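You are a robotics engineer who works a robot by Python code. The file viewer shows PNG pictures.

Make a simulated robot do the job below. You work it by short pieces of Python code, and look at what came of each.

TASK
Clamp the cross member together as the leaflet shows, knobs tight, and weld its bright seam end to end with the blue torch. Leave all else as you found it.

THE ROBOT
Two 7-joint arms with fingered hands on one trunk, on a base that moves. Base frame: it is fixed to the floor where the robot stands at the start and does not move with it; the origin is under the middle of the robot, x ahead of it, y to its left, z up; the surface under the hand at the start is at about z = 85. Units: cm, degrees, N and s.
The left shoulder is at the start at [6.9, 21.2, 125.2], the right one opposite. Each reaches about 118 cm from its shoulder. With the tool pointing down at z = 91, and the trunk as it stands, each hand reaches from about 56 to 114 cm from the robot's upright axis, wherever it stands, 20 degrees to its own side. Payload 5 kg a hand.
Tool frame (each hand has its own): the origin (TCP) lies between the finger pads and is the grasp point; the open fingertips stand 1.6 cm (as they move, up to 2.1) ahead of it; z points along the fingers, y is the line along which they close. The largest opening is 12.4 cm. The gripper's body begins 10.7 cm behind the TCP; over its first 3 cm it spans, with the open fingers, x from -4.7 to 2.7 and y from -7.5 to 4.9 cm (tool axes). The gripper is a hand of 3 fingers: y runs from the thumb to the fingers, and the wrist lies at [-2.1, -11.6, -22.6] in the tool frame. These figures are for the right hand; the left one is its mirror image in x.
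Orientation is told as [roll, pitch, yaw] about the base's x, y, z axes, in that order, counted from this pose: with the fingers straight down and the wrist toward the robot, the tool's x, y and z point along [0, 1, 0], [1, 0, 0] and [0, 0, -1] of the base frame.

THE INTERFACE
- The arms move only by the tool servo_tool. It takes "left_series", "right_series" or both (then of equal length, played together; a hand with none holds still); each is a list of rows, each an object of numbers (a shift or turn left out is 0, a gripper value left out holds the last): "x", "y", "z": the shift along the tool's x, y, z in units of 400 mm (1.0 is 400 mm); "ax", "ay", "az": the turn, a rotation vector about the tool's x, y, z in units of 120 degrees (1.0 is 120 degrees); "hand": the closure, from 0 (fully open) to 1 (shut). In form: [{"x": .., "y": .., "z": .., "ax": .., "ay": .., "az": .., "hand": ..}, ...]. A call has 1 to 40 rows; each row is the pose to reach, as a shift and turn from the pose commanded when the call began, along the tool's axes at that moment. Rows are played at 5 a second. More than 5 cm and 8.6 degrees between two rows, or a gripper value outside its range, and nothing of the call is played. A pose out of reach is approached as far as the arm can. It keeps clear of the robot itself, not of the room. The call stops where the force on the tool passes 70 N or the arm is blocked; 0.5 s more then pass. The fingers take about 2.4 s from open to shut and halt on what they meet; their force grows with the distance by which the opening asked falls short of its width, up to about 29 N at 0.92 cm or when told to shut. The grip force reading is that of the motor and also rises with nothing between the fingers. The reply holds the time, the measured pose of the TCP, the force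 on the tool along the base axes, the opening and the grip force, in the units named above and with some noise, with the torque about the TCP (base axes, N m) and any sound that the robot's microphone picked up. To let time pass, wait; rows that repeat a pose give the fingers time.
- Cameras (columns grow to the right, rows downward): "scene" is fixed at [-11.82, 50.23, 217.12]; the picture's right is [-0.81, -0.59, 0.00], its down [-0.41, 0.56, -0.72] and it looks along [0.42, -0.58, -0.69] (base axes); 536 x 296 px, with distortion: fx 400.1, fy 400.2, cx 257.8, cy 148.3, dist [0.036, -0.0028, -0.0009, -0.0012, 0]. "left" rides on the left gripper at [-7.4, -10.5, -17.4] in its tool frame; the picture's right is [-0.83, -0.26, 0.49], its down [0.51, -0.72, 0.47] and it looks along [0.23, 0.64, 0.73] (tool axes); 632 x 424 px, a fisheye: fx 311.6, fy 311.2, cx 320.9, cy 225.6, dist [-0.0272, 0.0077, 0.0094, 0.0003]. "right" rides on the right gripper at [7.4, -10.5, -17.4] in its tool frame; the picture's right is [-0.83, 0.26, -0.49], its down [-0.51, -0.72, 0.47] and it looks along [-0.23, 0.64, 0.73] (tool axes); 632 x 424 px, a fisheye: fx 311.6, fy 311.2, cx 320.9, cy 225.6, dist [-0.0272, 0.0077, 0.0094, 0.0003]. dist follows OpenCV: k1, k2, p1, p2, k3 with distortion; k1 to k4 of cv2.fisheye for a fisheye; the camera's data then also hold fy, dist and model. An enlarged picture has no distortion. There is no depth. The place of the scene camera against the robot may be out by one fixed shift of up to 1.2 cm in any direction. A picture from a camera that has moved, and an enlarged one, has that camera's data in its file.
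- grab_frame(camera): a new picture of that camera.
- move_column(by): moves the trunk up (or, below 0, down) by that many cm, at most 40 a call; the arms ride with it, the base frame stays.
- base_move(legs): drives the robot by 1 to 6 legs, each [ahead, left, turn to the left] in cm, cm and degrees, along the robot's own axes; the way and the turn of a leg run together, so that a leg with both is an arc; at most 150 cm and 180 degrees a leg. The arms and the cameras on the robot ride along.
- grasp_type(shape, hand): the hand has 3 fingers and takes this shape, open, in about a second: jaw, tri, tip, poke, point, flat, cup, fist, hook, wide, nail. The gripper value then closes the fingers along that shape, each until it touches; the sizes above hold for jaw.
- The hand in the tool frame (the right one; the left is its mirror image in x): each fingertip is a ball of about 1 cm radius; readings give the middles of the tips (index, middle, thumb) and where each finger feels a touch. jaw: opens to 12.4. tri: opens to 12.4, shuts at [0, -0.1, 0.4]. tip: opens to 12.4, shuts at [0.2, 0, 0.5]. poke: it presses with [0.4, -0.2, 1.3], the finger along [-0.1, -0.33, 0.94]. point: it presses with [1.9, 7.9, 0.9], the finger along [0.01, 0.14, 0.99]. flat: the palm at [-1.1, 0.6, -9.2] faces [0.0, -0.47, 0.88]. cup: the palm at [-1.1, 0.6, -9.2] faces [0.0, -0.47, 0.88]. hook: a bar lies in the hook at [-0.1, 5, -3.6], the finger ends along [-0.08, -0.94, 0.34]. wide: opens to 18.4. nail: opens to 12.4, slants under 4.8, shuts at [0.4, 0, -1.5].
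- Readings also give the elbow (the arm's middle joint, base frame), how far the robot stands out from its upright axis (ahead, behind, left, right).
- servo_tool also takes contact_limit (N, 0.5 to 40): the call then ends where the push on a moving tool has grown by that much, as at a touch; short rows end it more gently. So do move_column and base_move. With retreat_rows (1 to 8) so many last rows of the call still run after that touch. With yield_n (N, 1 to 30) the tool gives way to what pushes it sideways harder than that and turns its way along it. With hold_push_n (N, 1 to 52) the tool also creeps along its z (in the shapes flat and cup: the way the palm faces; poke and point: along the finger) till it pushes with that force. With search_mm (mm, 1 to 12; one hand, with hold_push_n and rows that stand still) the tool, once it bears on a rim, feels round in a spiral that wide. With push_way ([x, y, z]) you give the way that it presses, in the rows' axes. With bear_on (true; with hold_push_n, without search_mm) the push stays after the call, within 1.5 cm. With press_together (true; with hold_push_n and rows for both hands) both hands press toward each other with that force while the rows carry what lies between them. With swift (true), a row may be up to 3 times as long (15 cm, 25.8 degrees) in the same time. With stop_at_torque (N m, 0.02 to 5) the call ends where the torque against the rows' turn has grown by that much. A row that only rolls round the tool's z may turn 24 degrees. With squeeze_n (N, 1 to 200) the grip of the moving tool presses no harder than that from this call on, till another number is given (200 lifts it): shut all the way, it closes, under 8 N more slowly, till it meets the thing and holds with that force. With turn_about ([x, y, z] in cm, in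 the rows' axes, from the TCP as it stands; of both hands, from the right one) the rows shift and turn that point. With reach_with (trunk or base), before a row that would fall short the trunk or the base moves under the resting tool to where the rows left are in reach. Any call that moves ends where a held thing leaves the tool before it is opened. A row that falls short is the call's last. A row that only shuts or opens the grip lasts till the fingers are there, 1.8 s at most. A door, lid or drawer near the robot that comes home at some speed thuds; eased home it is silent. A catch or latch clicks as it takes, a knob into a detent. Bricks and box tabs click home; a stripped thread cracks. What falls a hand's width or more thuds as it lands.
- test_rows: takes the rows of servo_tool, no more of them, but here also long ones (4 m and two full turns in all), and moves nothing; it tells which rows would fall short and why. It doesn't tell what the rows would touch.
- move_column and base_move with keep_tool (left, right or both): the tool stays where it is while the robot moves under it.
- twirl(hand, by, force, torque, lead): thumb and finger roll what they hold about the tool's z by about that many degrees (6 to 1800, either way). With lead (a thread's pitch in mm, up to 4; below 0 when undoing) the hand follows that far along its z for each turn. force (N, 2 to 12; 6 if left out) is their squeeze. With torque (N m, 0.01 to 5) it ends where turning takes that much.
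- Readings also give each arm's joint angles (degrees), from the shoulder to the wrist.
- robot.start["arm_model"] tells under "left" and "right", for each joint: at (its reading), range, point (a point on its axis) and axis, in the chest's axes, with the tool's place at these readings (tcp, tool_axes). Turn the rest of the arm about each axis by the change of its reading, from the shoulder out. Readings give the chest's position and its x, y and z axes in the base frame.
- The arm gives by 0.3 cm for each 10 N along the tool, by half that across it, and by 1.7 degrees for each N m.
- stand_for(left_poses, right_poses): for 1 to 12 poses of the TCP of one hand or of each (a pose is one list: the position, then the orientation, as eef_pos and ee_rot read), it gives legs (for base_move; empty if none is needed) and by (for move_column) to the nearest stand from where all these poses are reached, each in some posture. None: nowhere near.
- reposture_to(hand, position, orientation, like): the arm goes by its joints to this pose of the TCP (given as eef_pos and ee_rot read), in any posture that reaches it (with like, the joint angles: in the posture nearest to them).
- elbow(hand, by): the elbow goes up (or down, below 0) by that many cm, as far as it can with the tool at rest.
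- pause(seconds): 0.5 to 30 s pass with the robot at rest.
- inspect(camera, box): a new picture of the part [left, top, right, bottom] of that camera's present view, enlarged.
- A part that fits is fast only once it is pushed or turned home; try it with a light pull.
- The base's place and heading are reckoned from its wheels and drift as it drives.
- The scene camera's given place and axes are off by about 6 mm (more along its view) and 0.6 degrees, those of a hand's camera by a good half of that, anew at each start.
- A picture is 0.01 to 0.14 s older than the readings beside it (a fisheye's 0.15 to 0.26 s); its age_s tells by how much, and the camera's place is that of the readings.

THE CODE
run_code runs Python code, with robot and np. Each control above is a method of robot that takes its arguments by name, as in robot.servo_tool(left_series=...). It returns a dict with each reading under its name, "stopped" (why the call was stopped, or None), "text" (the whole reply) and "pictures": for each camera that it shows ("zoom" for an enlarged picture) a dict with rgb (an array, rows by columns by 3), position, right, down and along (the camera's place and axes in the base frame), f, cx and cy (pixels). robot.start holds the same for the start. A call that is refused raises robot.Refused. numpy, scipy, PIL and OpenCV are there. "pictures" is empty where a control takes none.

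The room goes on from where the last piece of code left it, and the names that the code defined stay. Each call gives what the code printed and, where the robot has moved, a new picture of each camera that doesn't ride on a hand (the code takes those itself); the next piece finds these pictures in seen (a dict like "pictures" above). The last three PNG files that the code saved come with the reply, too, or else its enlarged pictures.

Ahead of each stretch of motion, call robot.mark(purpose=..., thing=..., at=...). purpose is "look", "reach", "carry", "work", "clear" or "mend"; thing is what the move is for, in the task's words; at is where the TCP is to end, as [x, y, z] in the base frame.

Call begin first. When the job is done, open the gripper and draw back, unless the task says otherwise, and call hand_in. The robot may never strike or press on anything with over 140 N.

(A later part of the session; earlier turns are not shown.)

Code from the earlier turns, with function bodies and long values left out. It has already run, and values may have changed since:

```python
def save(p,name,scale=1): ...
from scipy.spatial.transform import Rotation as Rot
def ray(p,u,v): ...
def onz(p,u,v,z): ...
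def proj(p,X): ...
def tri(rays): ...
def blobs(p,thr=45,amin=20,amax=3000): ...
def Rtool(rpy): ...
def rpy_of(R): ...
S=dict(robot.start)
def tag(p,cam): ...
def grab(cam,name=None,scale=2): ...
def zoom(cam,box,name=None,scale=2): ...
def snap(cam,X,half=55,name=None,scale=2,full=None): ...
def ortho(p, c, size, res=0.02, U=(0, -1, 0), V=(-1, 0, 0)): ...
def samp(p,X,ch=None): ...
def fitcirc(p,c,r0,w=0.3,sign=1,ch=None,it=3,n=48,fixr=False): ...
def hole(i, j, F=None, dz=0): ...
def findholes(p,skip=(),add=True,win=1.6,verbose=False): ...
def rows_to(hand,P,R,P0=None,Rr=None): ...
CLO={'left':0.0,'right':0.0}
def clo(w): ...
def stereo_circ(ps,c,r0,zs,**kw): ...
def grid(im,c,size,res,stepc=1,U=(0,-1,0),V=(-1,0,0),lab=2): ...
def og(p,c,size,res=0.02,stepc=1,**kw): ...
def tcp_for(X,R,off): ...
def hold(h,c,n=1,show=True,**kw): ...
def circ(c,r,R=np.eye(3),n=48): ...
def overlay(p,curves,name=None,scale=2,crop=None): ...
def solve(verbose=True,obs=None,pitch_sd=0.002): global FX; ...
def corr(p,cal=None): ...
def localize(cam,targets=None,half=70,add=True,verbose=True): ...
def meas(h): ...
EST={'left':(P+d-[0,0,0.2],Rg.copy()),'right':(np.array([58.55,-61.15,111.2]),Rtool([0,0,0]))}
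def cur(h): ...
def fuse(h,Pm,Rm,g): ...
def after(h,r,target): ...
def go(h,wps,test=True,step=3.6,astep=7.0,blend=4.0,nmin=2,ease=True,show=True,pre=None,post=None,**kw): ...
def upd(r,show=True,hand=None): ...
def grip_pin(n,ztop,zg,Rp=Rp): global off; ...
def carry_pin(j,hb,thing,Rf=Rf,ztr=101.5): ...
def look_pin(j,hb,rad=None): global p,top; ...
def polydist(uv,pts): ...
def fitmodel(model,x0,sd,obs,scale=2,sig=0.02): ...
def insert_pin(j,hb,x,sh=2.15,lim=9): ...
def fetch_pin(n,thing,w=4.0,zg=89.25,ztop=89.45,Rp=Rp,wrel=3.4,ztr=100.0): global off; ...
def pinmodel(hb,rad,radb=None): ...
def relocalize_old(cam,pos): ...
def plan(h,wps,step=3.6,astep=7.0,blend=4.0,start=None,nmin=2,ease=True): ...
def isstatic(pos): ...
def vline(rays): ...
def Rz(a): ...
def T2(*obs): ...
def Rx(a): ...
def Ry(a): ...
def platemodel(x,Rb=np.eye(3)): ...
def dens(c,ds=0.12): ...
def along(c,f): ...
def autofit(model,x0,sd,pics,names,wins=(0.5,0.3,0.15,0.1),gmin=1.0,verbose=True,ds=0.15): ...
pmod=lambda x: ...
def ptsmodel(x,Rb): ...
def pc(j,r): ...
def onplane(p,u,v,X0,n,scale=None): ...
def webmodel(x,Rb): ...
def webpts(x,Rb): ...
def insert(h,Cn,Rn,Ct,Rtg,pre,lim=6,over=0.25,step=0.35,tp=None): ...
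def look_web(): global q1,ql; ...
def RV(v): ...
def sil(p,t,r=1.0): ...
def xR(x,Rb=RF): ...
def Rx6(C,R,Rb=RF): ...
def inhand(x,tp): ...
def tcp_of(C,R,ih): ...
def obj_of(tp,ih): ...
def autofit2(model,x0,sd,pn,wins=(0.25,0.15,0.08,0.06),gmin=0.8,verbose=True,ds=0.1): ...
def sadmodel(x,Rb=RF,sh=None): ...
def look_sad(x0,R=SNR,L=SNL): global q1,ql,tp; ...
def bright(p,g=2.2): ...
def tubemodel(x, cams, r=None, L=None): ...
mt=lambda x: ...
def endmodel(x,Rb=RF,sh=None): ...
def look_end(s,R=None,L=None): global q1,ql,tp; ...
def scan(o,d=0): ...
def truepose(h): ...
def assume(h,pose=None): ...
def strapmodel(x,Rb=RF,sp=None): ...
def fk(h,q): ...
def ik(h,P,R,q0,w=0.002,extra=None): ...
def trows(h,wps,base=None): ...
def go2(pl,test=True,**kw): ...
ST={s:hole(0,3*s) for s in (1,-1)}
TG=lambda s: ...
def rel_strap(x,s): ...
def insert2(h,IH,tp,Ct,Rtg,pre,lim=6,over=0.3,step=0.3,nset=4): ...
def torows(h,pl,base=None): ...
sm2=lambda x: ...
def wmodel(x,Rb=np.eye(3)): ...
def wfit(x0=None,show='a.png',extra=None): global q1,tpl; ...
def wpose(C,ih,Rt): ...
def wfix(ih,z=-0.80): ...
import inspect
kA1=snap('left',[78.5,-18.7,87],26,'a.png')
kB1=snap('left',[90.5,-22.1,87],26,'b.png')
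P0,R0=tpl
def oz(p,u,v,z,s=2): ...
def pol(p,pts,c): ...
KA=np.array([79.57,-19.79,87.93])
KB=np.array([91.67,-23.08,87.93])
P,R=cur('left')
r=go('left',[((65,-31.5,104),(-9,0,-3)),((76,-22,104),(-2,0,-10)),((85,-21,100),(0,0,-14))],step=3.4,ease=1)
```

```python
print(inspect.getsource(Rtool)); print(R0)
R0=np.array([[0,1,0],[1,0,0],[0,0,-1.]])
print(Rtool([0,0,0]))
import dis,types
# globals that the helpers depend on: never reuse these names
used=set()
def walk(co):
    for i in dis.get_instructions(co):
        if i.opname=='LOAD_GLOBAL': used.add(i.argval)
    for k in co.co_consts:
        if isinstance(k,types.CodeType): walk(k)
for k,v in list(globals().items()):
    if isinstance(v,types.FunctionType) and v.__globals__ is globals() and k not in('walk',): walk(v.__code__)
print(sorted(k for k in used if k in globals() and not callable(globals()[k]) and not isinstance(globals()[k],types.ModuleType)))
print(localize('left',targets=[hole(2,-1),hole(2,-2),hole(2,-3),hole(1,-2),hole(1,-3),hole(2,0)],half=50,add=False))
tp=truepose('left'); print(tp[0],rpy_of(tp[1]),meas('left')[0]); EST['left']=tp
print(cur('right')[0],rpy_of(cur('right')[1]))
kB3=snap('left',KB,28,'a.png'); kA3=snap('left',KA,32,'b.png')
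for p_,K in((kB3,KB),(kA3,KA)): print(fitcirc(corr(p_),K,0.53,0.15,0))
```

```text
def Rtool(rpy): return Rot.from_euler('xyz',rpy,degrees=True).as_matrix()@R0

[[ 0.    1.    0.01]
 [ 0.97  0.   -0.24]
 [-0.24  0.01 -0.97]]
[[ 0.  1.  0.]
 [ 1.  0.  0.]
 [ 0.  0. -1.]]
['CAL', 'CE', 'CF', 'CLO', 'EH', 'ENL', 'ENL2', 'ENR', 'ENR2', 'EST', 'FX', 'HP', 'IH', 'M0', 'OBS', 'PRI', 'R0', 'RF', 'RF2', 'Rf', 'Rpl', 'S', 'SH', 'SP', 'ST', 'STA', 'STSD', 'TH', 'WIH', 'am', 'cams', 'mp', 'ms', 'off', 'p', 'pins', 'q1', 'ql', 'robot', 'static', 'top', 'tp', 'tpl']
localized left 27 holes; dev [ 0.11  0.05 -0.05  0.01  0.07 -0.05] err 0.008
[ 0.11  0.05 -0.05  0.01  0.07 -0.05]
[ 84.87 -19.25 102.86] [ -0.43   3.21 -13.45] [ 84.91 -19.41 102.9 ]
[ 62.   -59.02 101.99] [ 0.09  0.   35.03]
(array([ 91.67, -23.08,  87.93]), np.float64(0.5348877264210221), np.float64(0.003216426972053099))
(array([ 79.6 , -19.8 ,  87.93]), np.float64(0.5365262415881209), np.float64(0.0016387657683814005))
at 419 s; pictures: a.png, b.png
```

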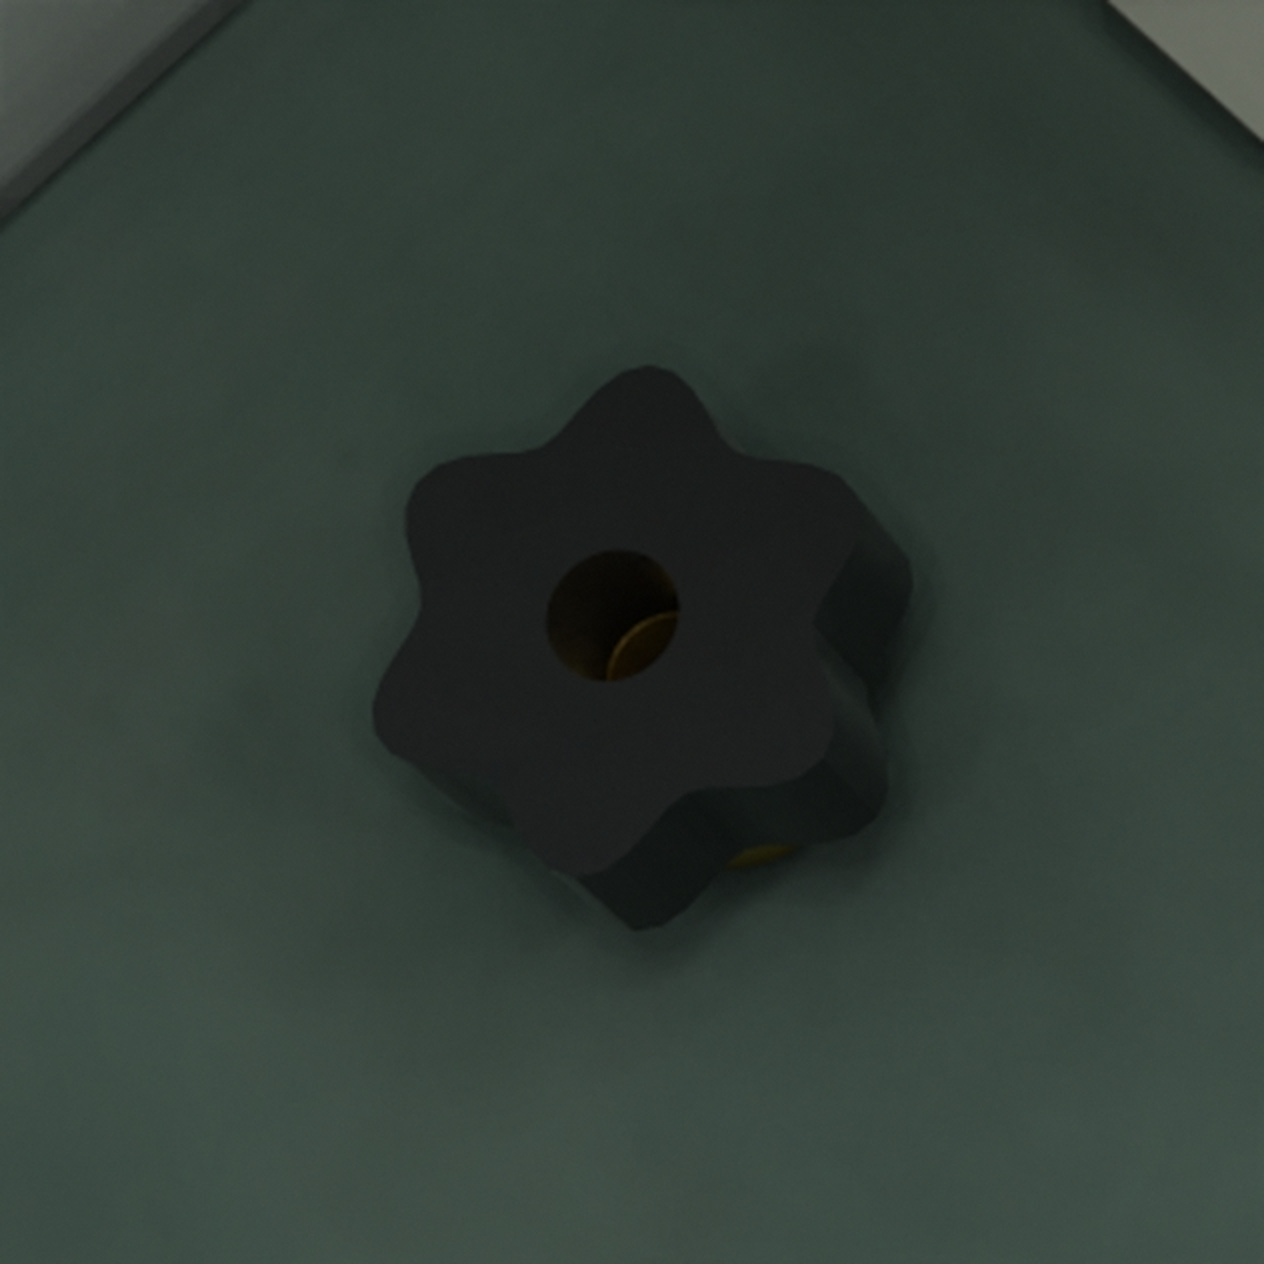

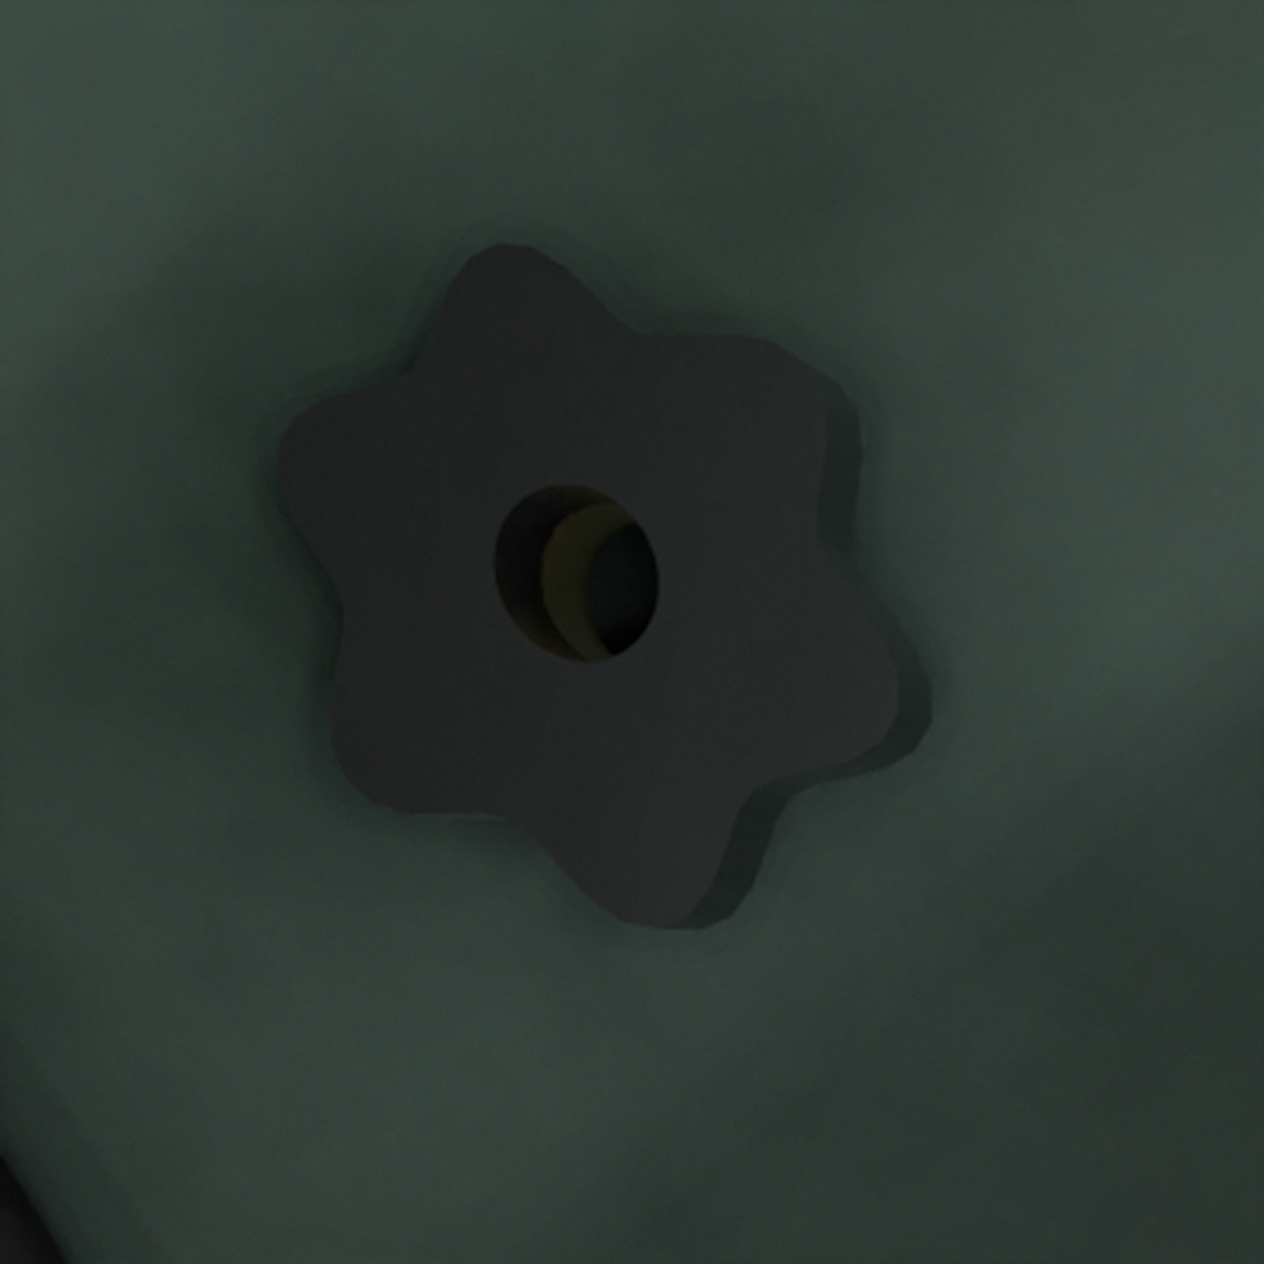

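```python
KA=np.array([79.60,-19.80,87.93])
Xt=oz(kB3,580,875,87.93)
for zz in (86.3,86.5,86.7): print(zz,oz(kB3,638,930,zz)-Xt)
robot.mark(purpose='reach',thing='far knob',at=[91.67,-23.08,87.65])
r=go('left',[((90.3,-22.3,95.5),(0,0,-14),clo(5.2)),((91.67,-23.08,91.5),(0,0,-14)),((91.67,-23.08,87.65),(0,0,-14))],step=2.0,blend=2,contact_limit=None) if False else go('left',[((90.3,-22.3,95.5),(0,0,-14),clo(5.2)),((91.67,-23.08,91.5),(0,0,-14)),((91.67,-23.08,87.65),(0,0,-14))],step=2.0,blend=2)
print(r['stopped'],S['left_fingertips'])
f=grab('left','b.png'); kB4=snap('left',KB,55,'a.png')
cc=fitcirc(corr(kB4),KB,0.535,0.3,0); tp=truepose('left'); print(cc, tp[1].T@(cc[0]-tp[0]),rpy_of(tp[1]))
```

```text
86.3 [ 0.12  0.04 -1.63]
86.5 [ 0.03  0.02 -1.43]
86.7 [-0.06  0.01 -1.23]
left pos [91.43, -23.35, 87.58] rot [-0.3, 0.0, -14.3] F [0.8, -0.7, -0.3] T [0.0, -0.04, -0.01] w 5.24 gf 0.0 elb [43.49, 2.27, 122.31] | t 422.3
None [[-0.03, 3.63, 0.53], [1.22, -0.38, -5.7], [0.03, -3.72, 0.46]]
(array([ 91.53, -23.13,  87.93]), np.float64(0.5312856011835808), np.float64(0.0032562337905697736)) [ 0.04 -0.02 -0.34] [ -0.3   0.  -14.3]
at 422 s; pictures: scene, b.png, a.png
```

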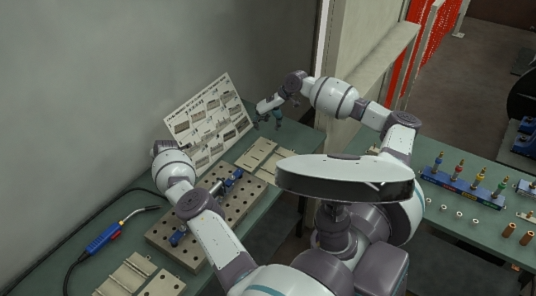

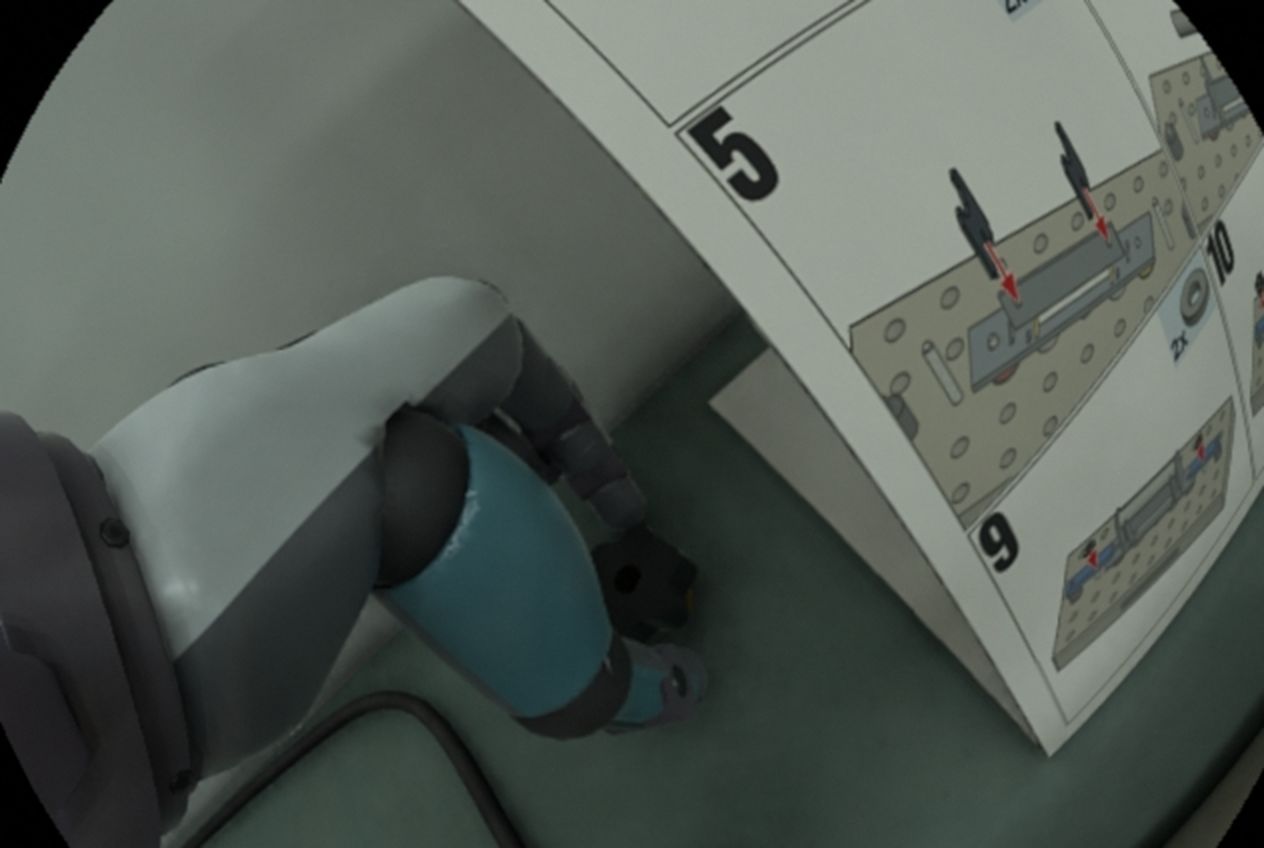

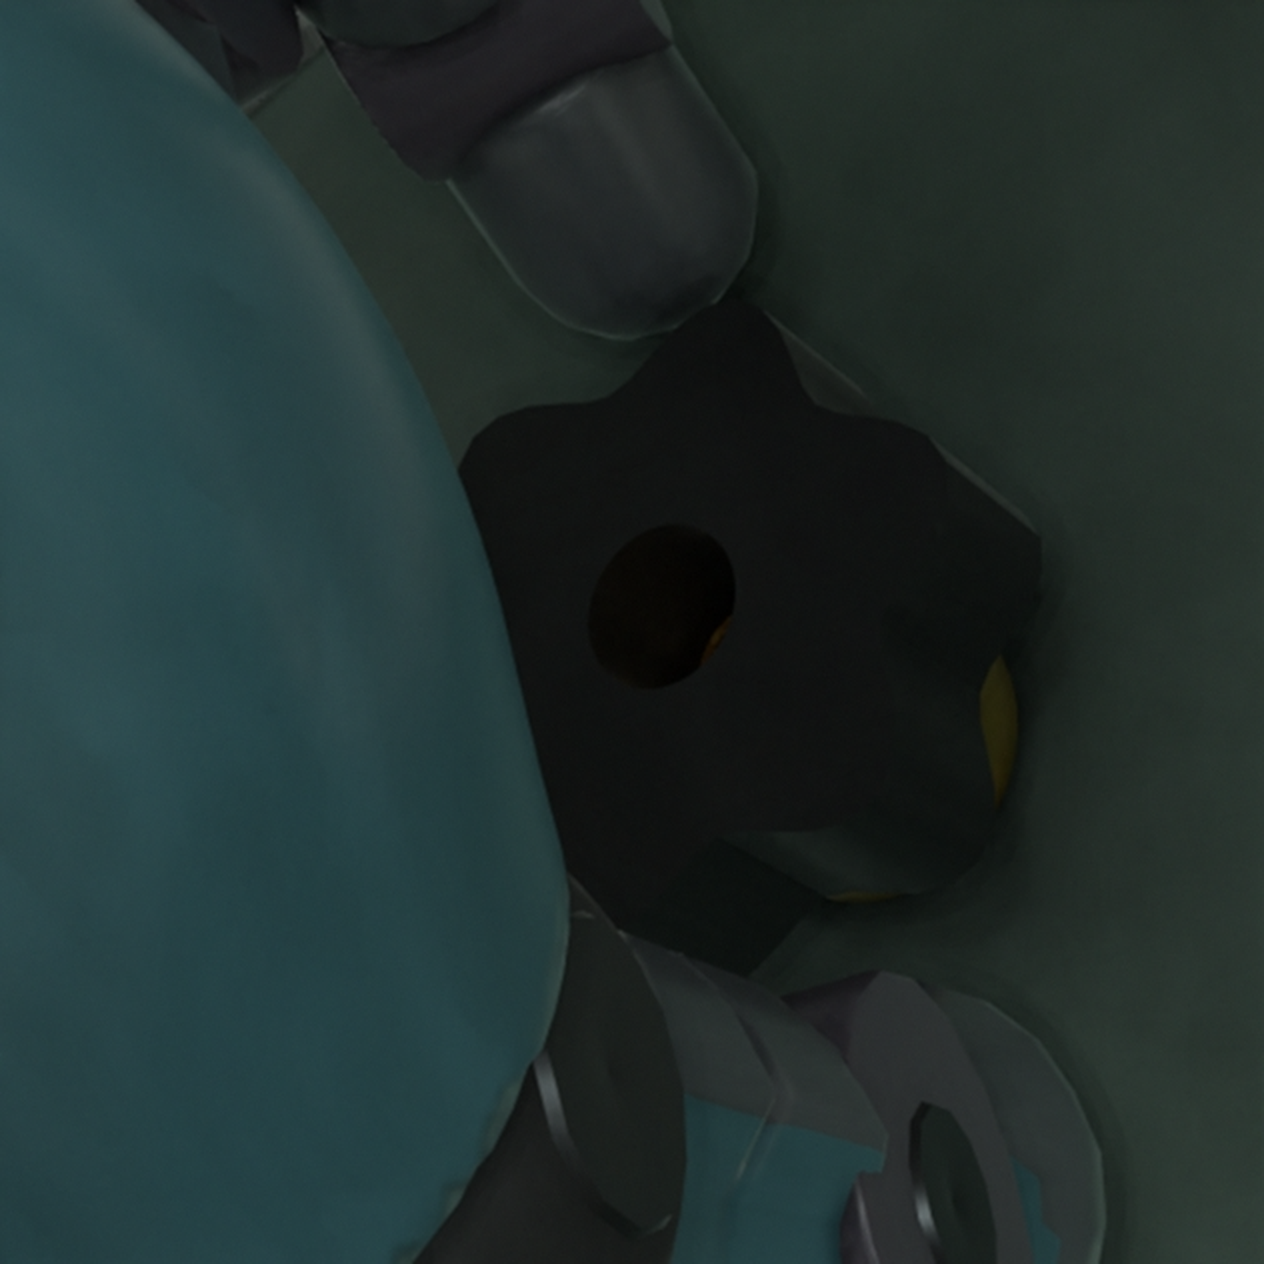

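```python
def kmodel(x):
    # x: top centre, tilt about x,y (deg), lobe phase (deg)
    R=Rot.from_rotvec(np.radians([x[3],x[4],0])).as_matrix(); c=np.array(x[:3]); ph=np.radians(x[5])
    def out(a,b,d=0):
        th=np.radians(np.linspace(a,b,max(4,int(abs(b-a)/4)))); rr=1.84+0.245*np.cos(6*(th-ph))
        return c-R[:,2]*d+rr[:,None]*(np.cos(th)[:,None]*R[:,0]+np.sin(th)[:,None]*R[:,1])
    return dict(out=out,top=out(0,360),bot=out(0,360,1.4),bore=circ(c,0.535,R),hub=circ(c-R[:,2]*2.8,1.16,R),R=R,base=c-R[:,2]*2.93)
EST['left']=tp
r=hold('left',1.0,3,squeeze_n=9); print(S['left_fingertips'])
kB5=snap('left',KB,55); m=kmodel(np.r_[cc[0],0,0,16]); overlay(bright(kB5,2.5),[m['top'],m['bot'],m['bore'],m['hub']],'a.png')
```

```text
left pos [91.45, -23.38, 87.6] rot [-0.3, 0.0, -14.3] F [-0.06, -0.1, -0.04] T [-0.05, 0.01, -0.02] w 3.71 gf 8.9 elb [43.49, 2.27, 122.31] | t 424.0
   > left_touch: [[-0.13, 2.01, 0.39], -, [0.03, -1.92, 0.24]]
[[-0.06, 2.71, 0.38], [1.21, -0.39, -6.34], [-0.04, -2.73, 0.29]]
at 424 s; pictures: scene, a.png
```

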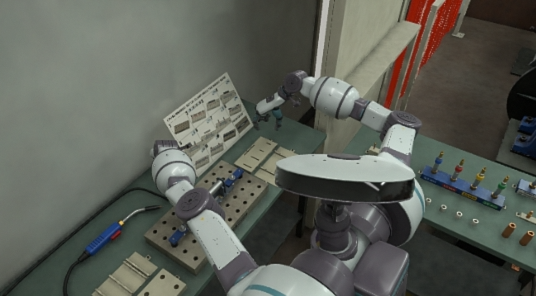

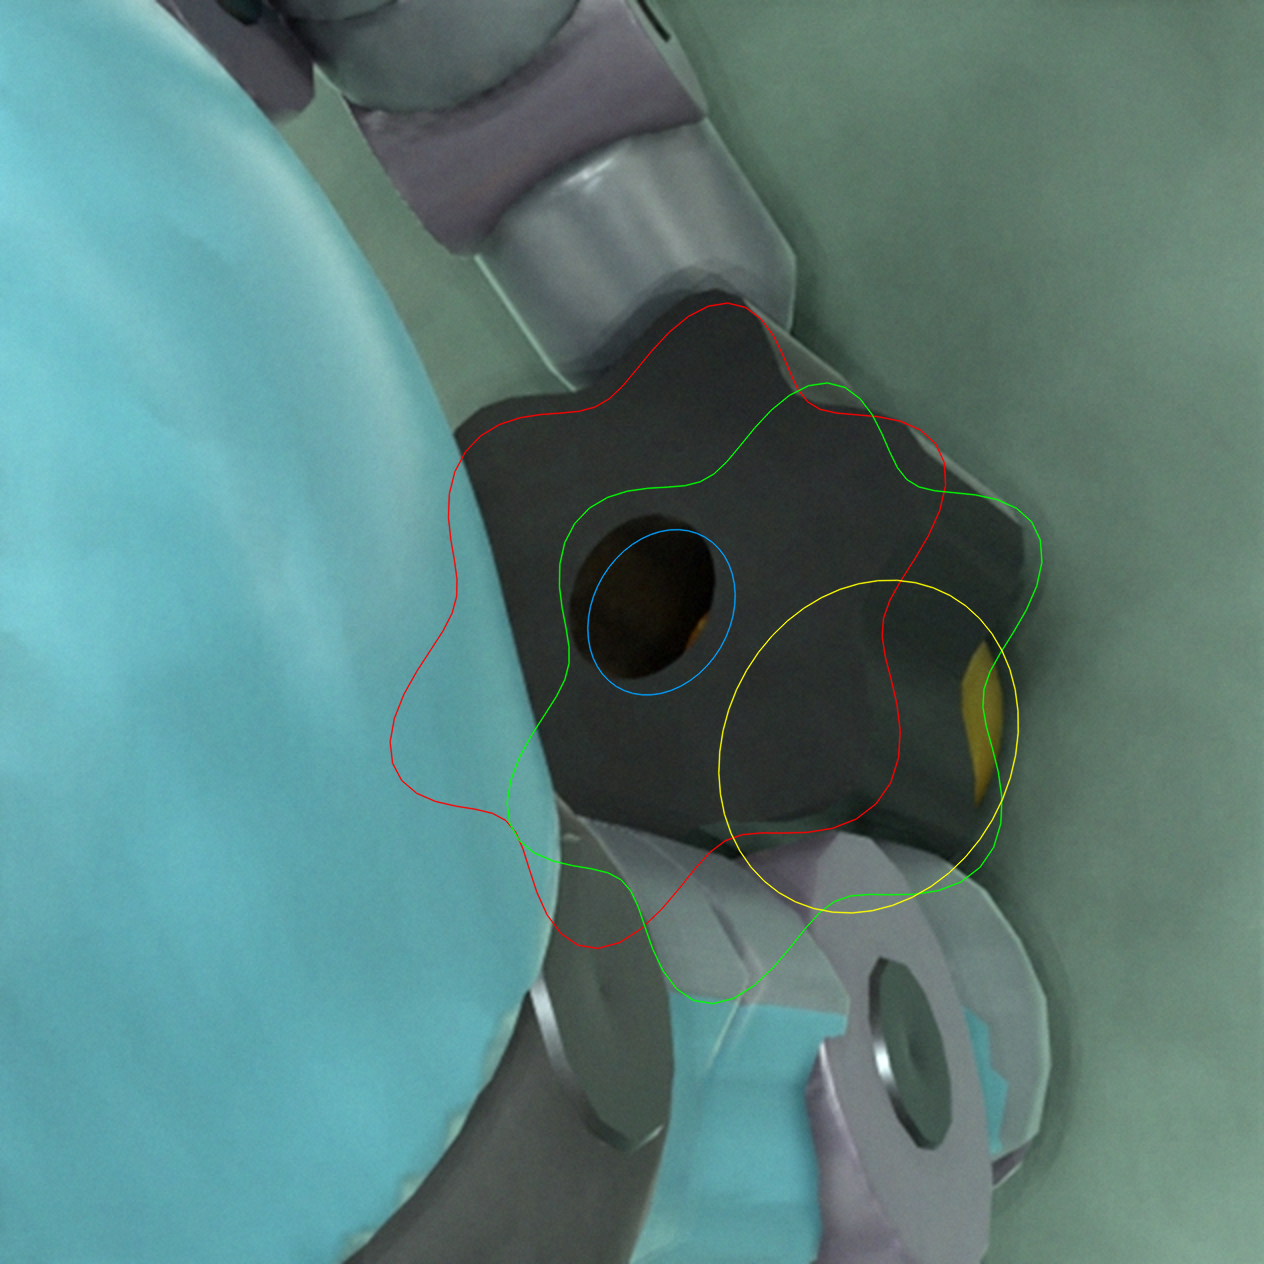

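```python
Pk=np.r_[ST[1][:2]+[-0.05,-0.1],99.1]
robot.mark(purpose='carry',thing='far knob',at=[float(v) for v in Pk])
P,R=cur('left')
r=go('left',[(P+[0,0,4],None),((82,-13,98.5),(0,0,-10)),((69,-2.6,102),(0,0,-3)),(Pk+[0,0,2.4],(0,0,0)),(Pk,(0,0,0))],step=2.6,blend=3); print(r['stopped'],S['left_fingertips'])
print(localize('left',targets=TG(1),half=55,add=False))
tp=truepose('left'); print(tp[0],rpy_of(tp[1]))
kq=snap('left',tp[0],55); cc=fitcirc(corr(kq),tp[0]+tp[1]@[0.1,0.05,-0.34],0.535,0.3,0); print(cc,tp[1].T@(cc[0]-tp[0]))
m=kmodel(np.r_[cc[0],0,0,30]); overlay(bright(kq,2.2),[m['top'],m['bot'],m['bore'],m['hub']],'a.png')
kr=snap('right',np.r_[ST[1][:2],97.5],22); overlay(bright(kr,1.6),[m['top'],m['bot'],m['bore'],m['hub'],circ(np.r_[ST[1][:2],95.6],0.4)],'b.png')
```

```text
left pos [60.46, -3.01, 99.29] rot [0.0, 0.2, 0.2] F [0.1, 0.2, -1.2] T [-0.03, 0.02, 0.03] w 3.72 gf 9.3 elb [42.17, 42.63, 122.16] | t 428.7
   > left_touch: [[-0.13, 2.06, 0.35], -, [0.06, -1.94, 0.28]]
None [[-0.06, 2.71, 0.38], [1.18, -0.3, -7.06], [-0.04, -2.73, 0.29]]
localized left 15 holes; dev [-0.02 -0.1  -0.09 -0.03  0.03 -0.01] err 0.003
[-0.02 -0.1  -0.09 -0.03  0.03 -0.01]
[60.51 -2.93 99.23] [0.03 0.17 0.21]
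(array([60.69, -2.76, 99.57]), np.float64(0.5333950475883796), np.float64(0.0023995499522488917)) [ 0.17  0.19 -0.34]
at 429 s; pictures: scene, a.png, b.png
```

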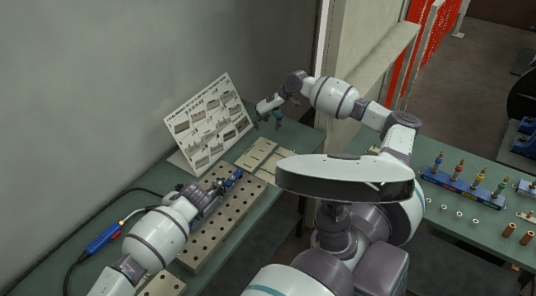

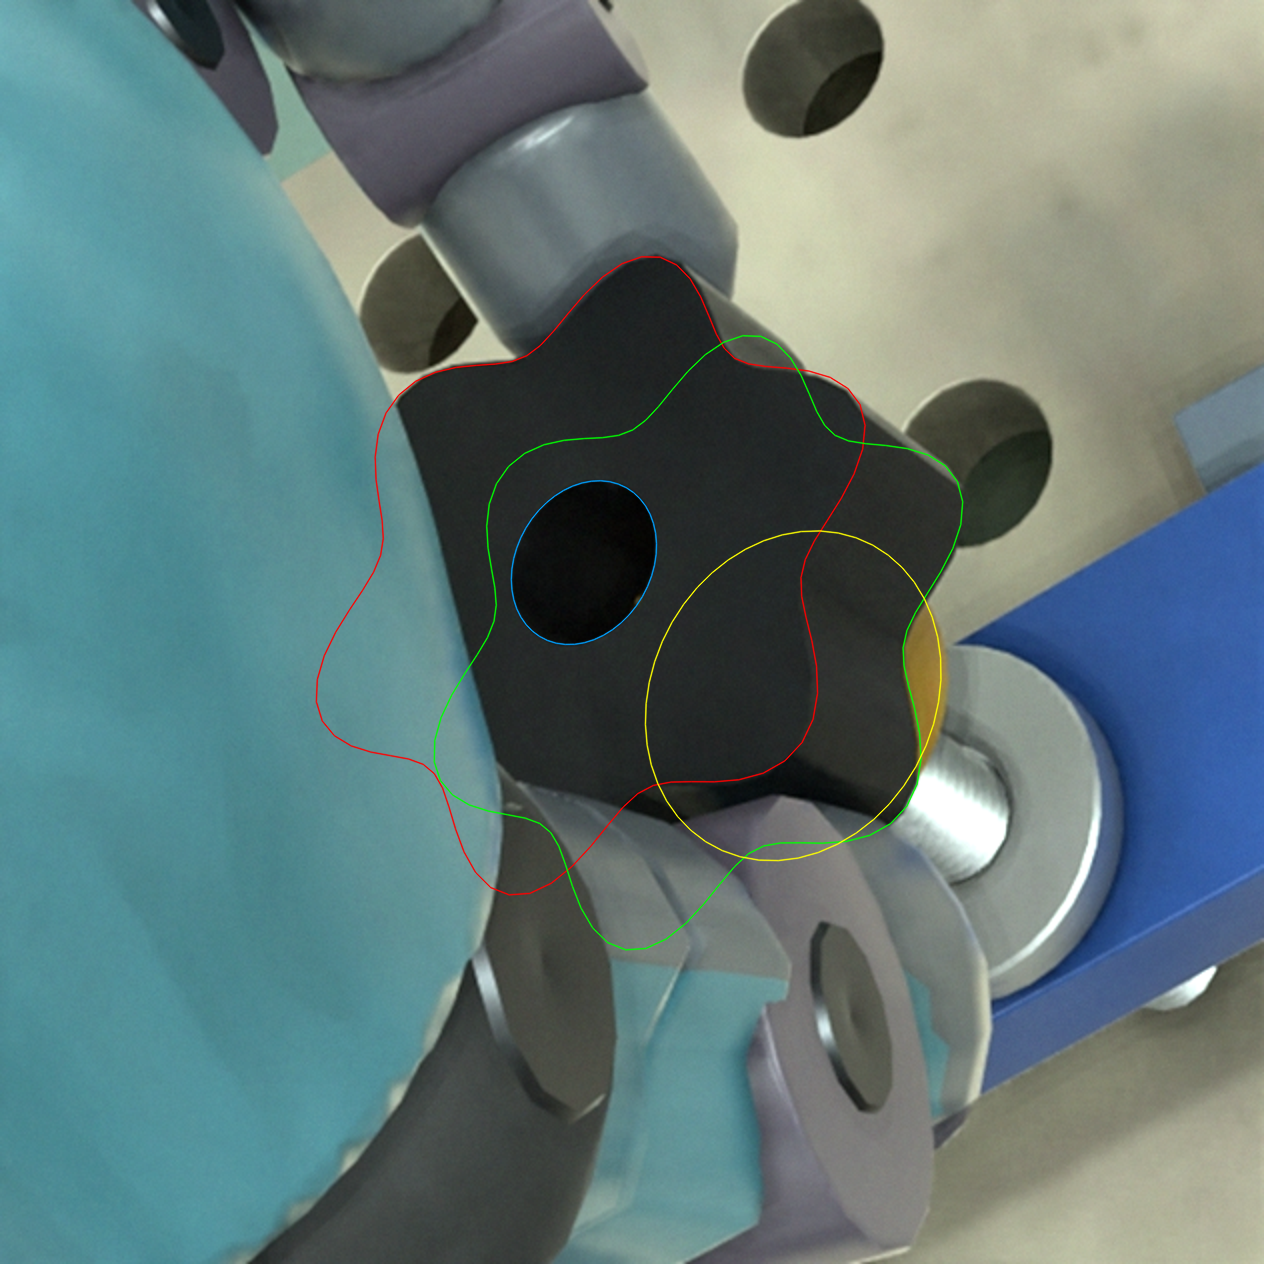

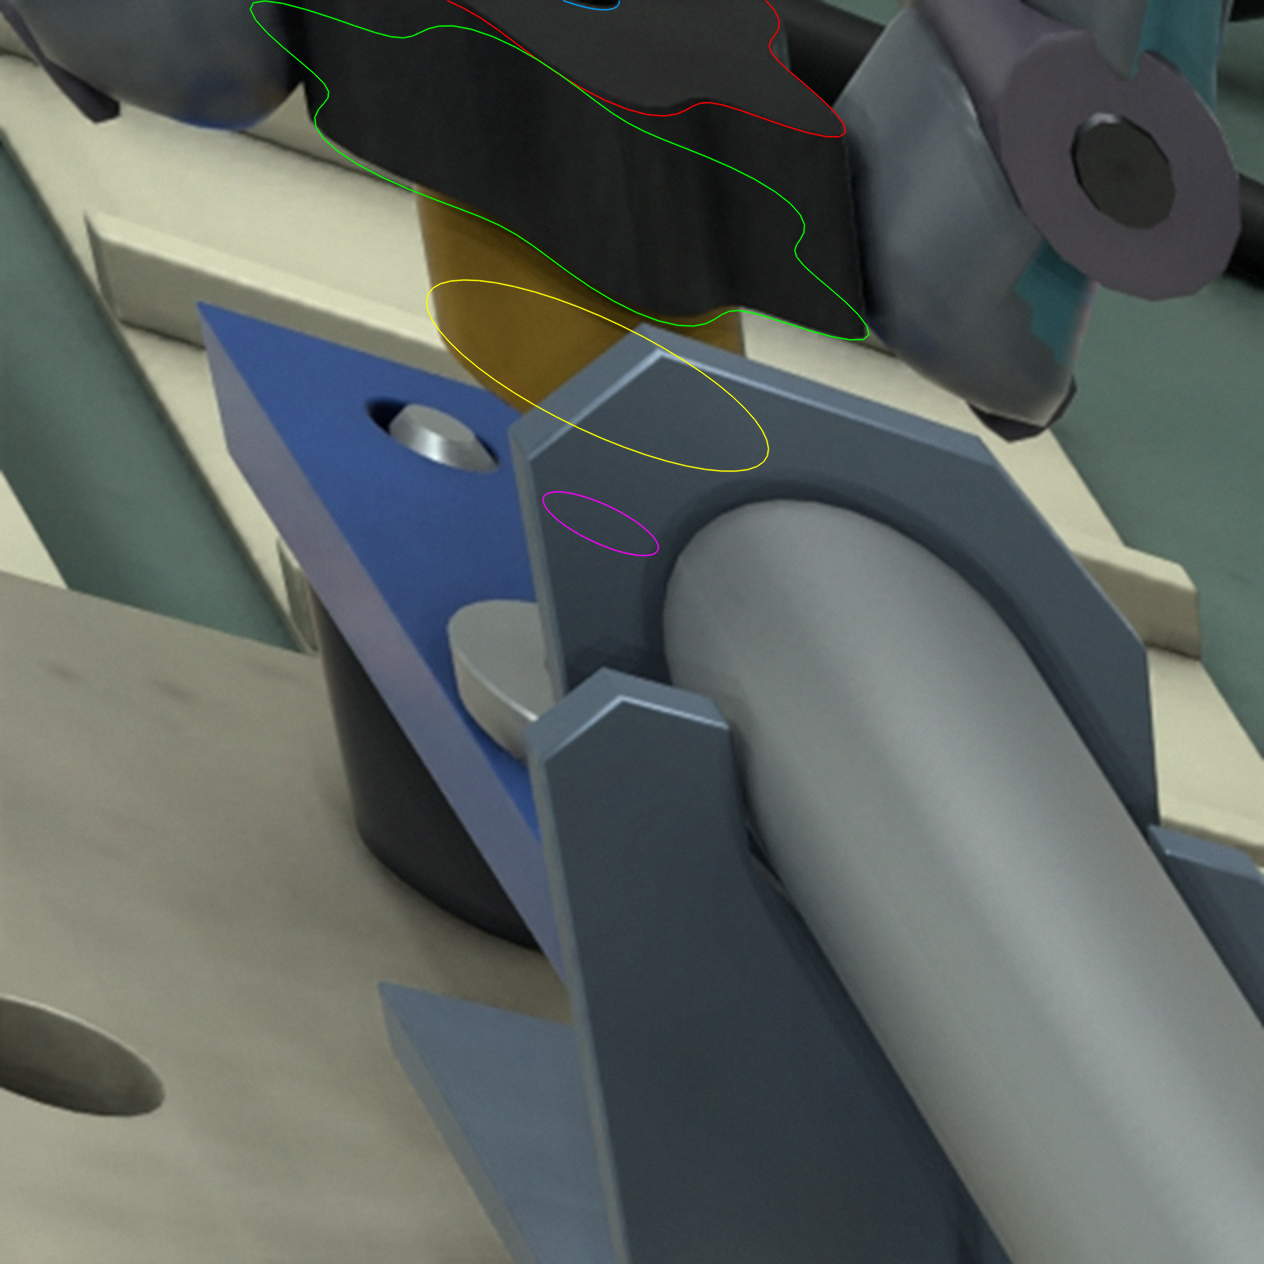

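```python
def lower_on(h,tpose,dxy,depth,lim,step=0.2,drop0=0.3):
    EST[h]=tpose; Pa,Ra=tpose; d=np.r_[dxy,0]; c=CLO[h]
    pl=[(Pa+d*0.8+[0,0,-drop0/6],Ra,c),(Pa+d+[0,0,-drop0/2],Ra,c),(Pa+d+[0,0,-drop0],Ra,c)]
    pl+=plan(h,[(Pa+d+[0,0,-depth],Ra)],step=step,ease=False,start=(Pa+d+[0,0,-drop0],Ra))
    r=upd(robot.servo_tool(**{h+'_series':torows(h,pl)},contact_limit=lim),hand=h); after(h,r,pl[-1][:2]); return r
robot.mark(purpose='carry',thing='far knob',at=[60.36,-2.85,97.9])
r=lower_on('left',tp,ST[1][:2]-cc[0][:2],2.0,3.0)
def kcheck(h,s,ph=30,z=-0.34,name='a.png',xy=(0.1,0.1)):
    global tp
    localize(h,targets=TG(s),half=55,add=False); tp=truepose(h)
    kq=snap(h,tp[0],55); cc=fitcirc(corr(kq),tp[0]+tp[1]@[xy[0],xy[1],z],0.535,0.3,0); print('tcp',tp[0],'bore',cc[0],round(cc[1],3),round(cc[2],3),'off stud',cc[0][:2]-ST[s][:2],'in hand',tp[1].T@(cc[0]-tp[0]))
    m=kmodel(np.r_[cc[0],0,0,ph]); overlay(bright(kq,2.2),[m['top'],m['bot'],m['bore'],m['hub']],name); return cc[0],kq,m
Kc,kq,m=kcheck('left',1)
```

```text
left pos [60.39, -3.03, 97.42] rot [0.0, 0.1, 0.2] F [0.8, 0.3, 0.3] T [-0.01, -0.01, -0.01] w 3.72 gf 9.1 elb [41.79, 42.92, 121.14] | t 431.9
   > left_touch: [[-0.05, 1.98, 0.37], -, [0.03, -1.9, 0.26]]
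   > stopped in row 12 (left hand): the force on the tool changed by as much as was asked; the commanded pose now lies on the row's line, as far along as the tool got
localized left 12 holes; dev [ 0.   -0.   -0.12 -0.06  0.07  0.09] err 0.003
tcp [60.39 -2.87 97.48] bore [60.52 -2.69 97.82] 0.538 0.005 off stud [-0.01 -0.01] in hand [ 0.19  0.13 -0.34]
at 432 s; pictures: scene, a.png
```

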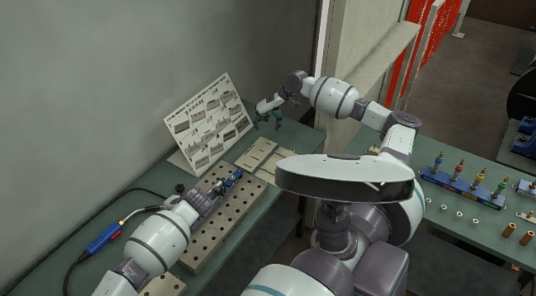

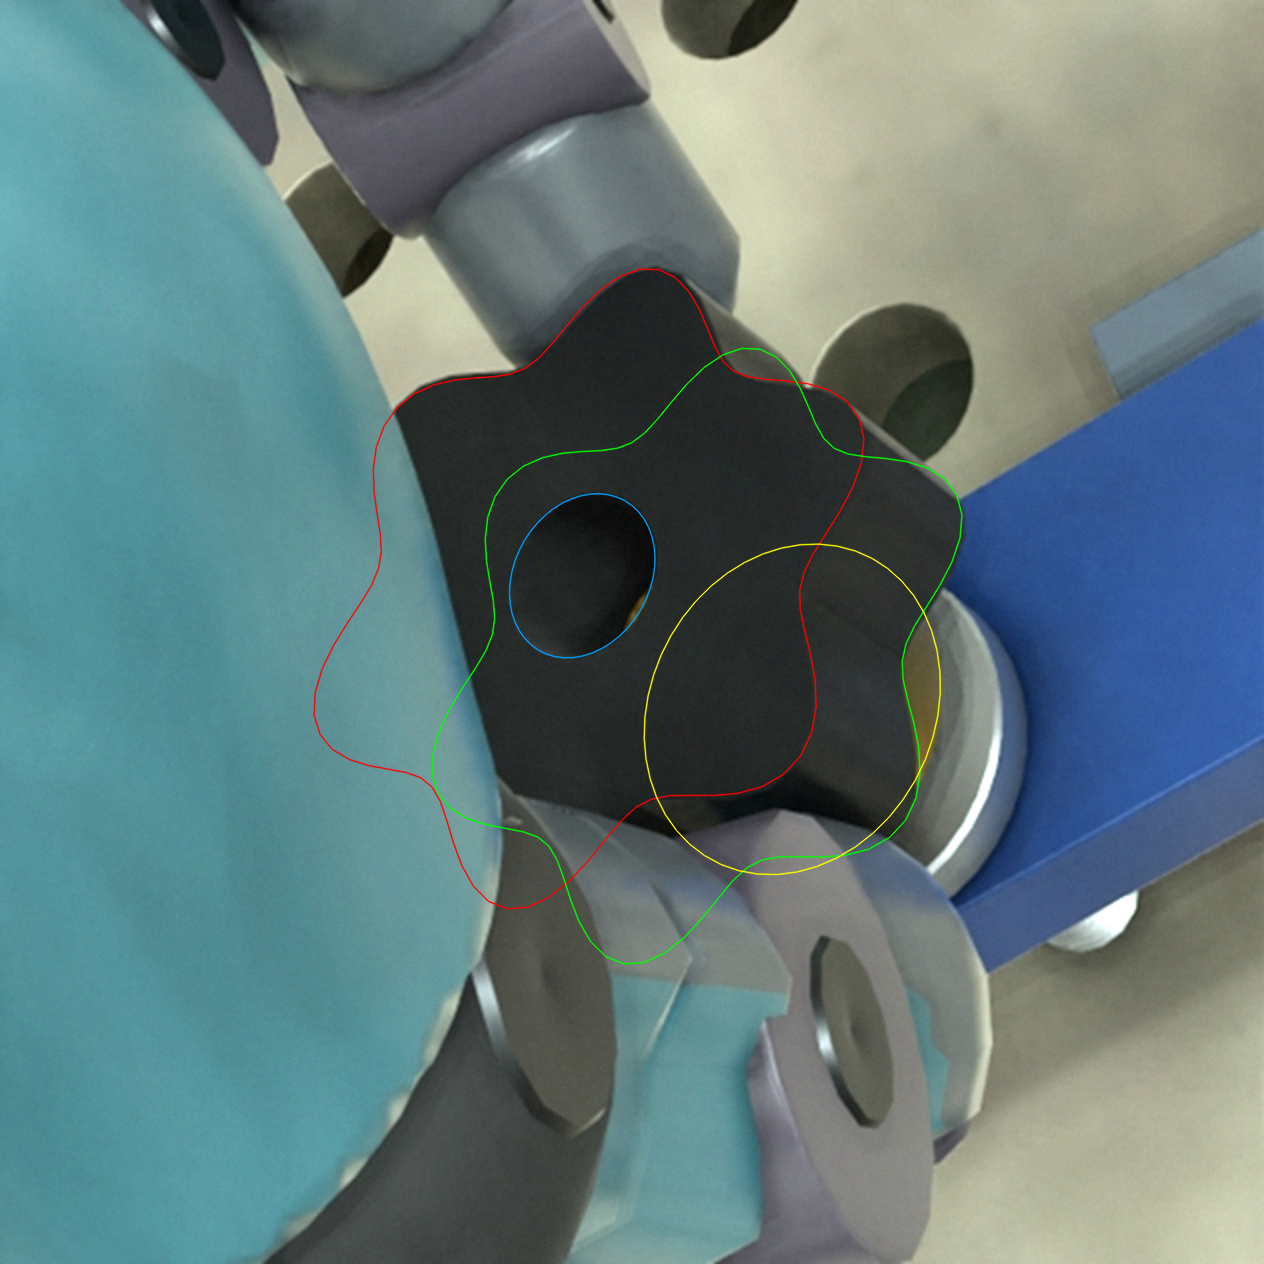

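```python
robot.mark(purpose='work',thing='left knob',at=[60.39,-2.87,96.6])
r=robot.twirl(hand='left',by=360,force=6,torque=0.3,lead=1.5); upd(r,hand='left'); print(r['text'][-600:])
after('left',r,None)
Kc,kq,m=kcheck('left',1)
kr=snap('right',np.r_[ST[1][:2],97.5],22); overlay(bright(kr,1.6),[m['top'],m['bot'],m['bore'],m['hub']],'b.png')
```

```text
left pos [60.41, -3.01, 97.29] rot [0.0, 0.2, 0.2] F [-0.2, 0.5, -0.3] T [0.01, 0.0, -0.01] w 4.5 gf 0.0 elb [42.04, 42.65, 121.01] | t 454.3
   > fingers rolled: 358.0
   > strokes: 11
0.0, 35.0]
right_wrist_force: [0.2, -0.7, 0.3]
right_ft_torque: [-0.02, 0.0, 0.01]
right_gripper_width: 5.94
right_grasp_force: 0.0
right_shape: tip
right_fingertips: [[-0.02, 4.08, 0.48], [-1.2, -0.44, -5.73], [0.04, -4.18, 0.36]]
right_joint angles: [26.8, 71.1, -11.4, 89.0, 92.8, -64.2, -36.2]
right_elbow: [9.63, -66.33, 121.66]
trunk travel left (down, up): [-54.7, 1.7]
robot x, y, heading: [-0.26, 0.08, 0.0]
stands out: [68.0, 26.0, 50.1, 78.1]
chest position: [-0.1, 0.0, 136.82]
chest axes: [[0.9824, 0.0, -0.1869], [0.0, 1.0, 0.0], [0.1869, 0.0, 0.9824]]
fingers rolled: 358.0
strokes: 11
localized left 11 holes; dev [ 0.   -0.   -0.04 -0.09  0.01 -0.03] err 0.003
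tcp [60.32 -2.88 97.37] bore [60.47 -2.73 97.71] 0.534 0.004 off stud [-0.06 -0.05] in hand [ 0.15  0.15 -0.34]
at 454 s; pictures: scene, a.png, b.png
```

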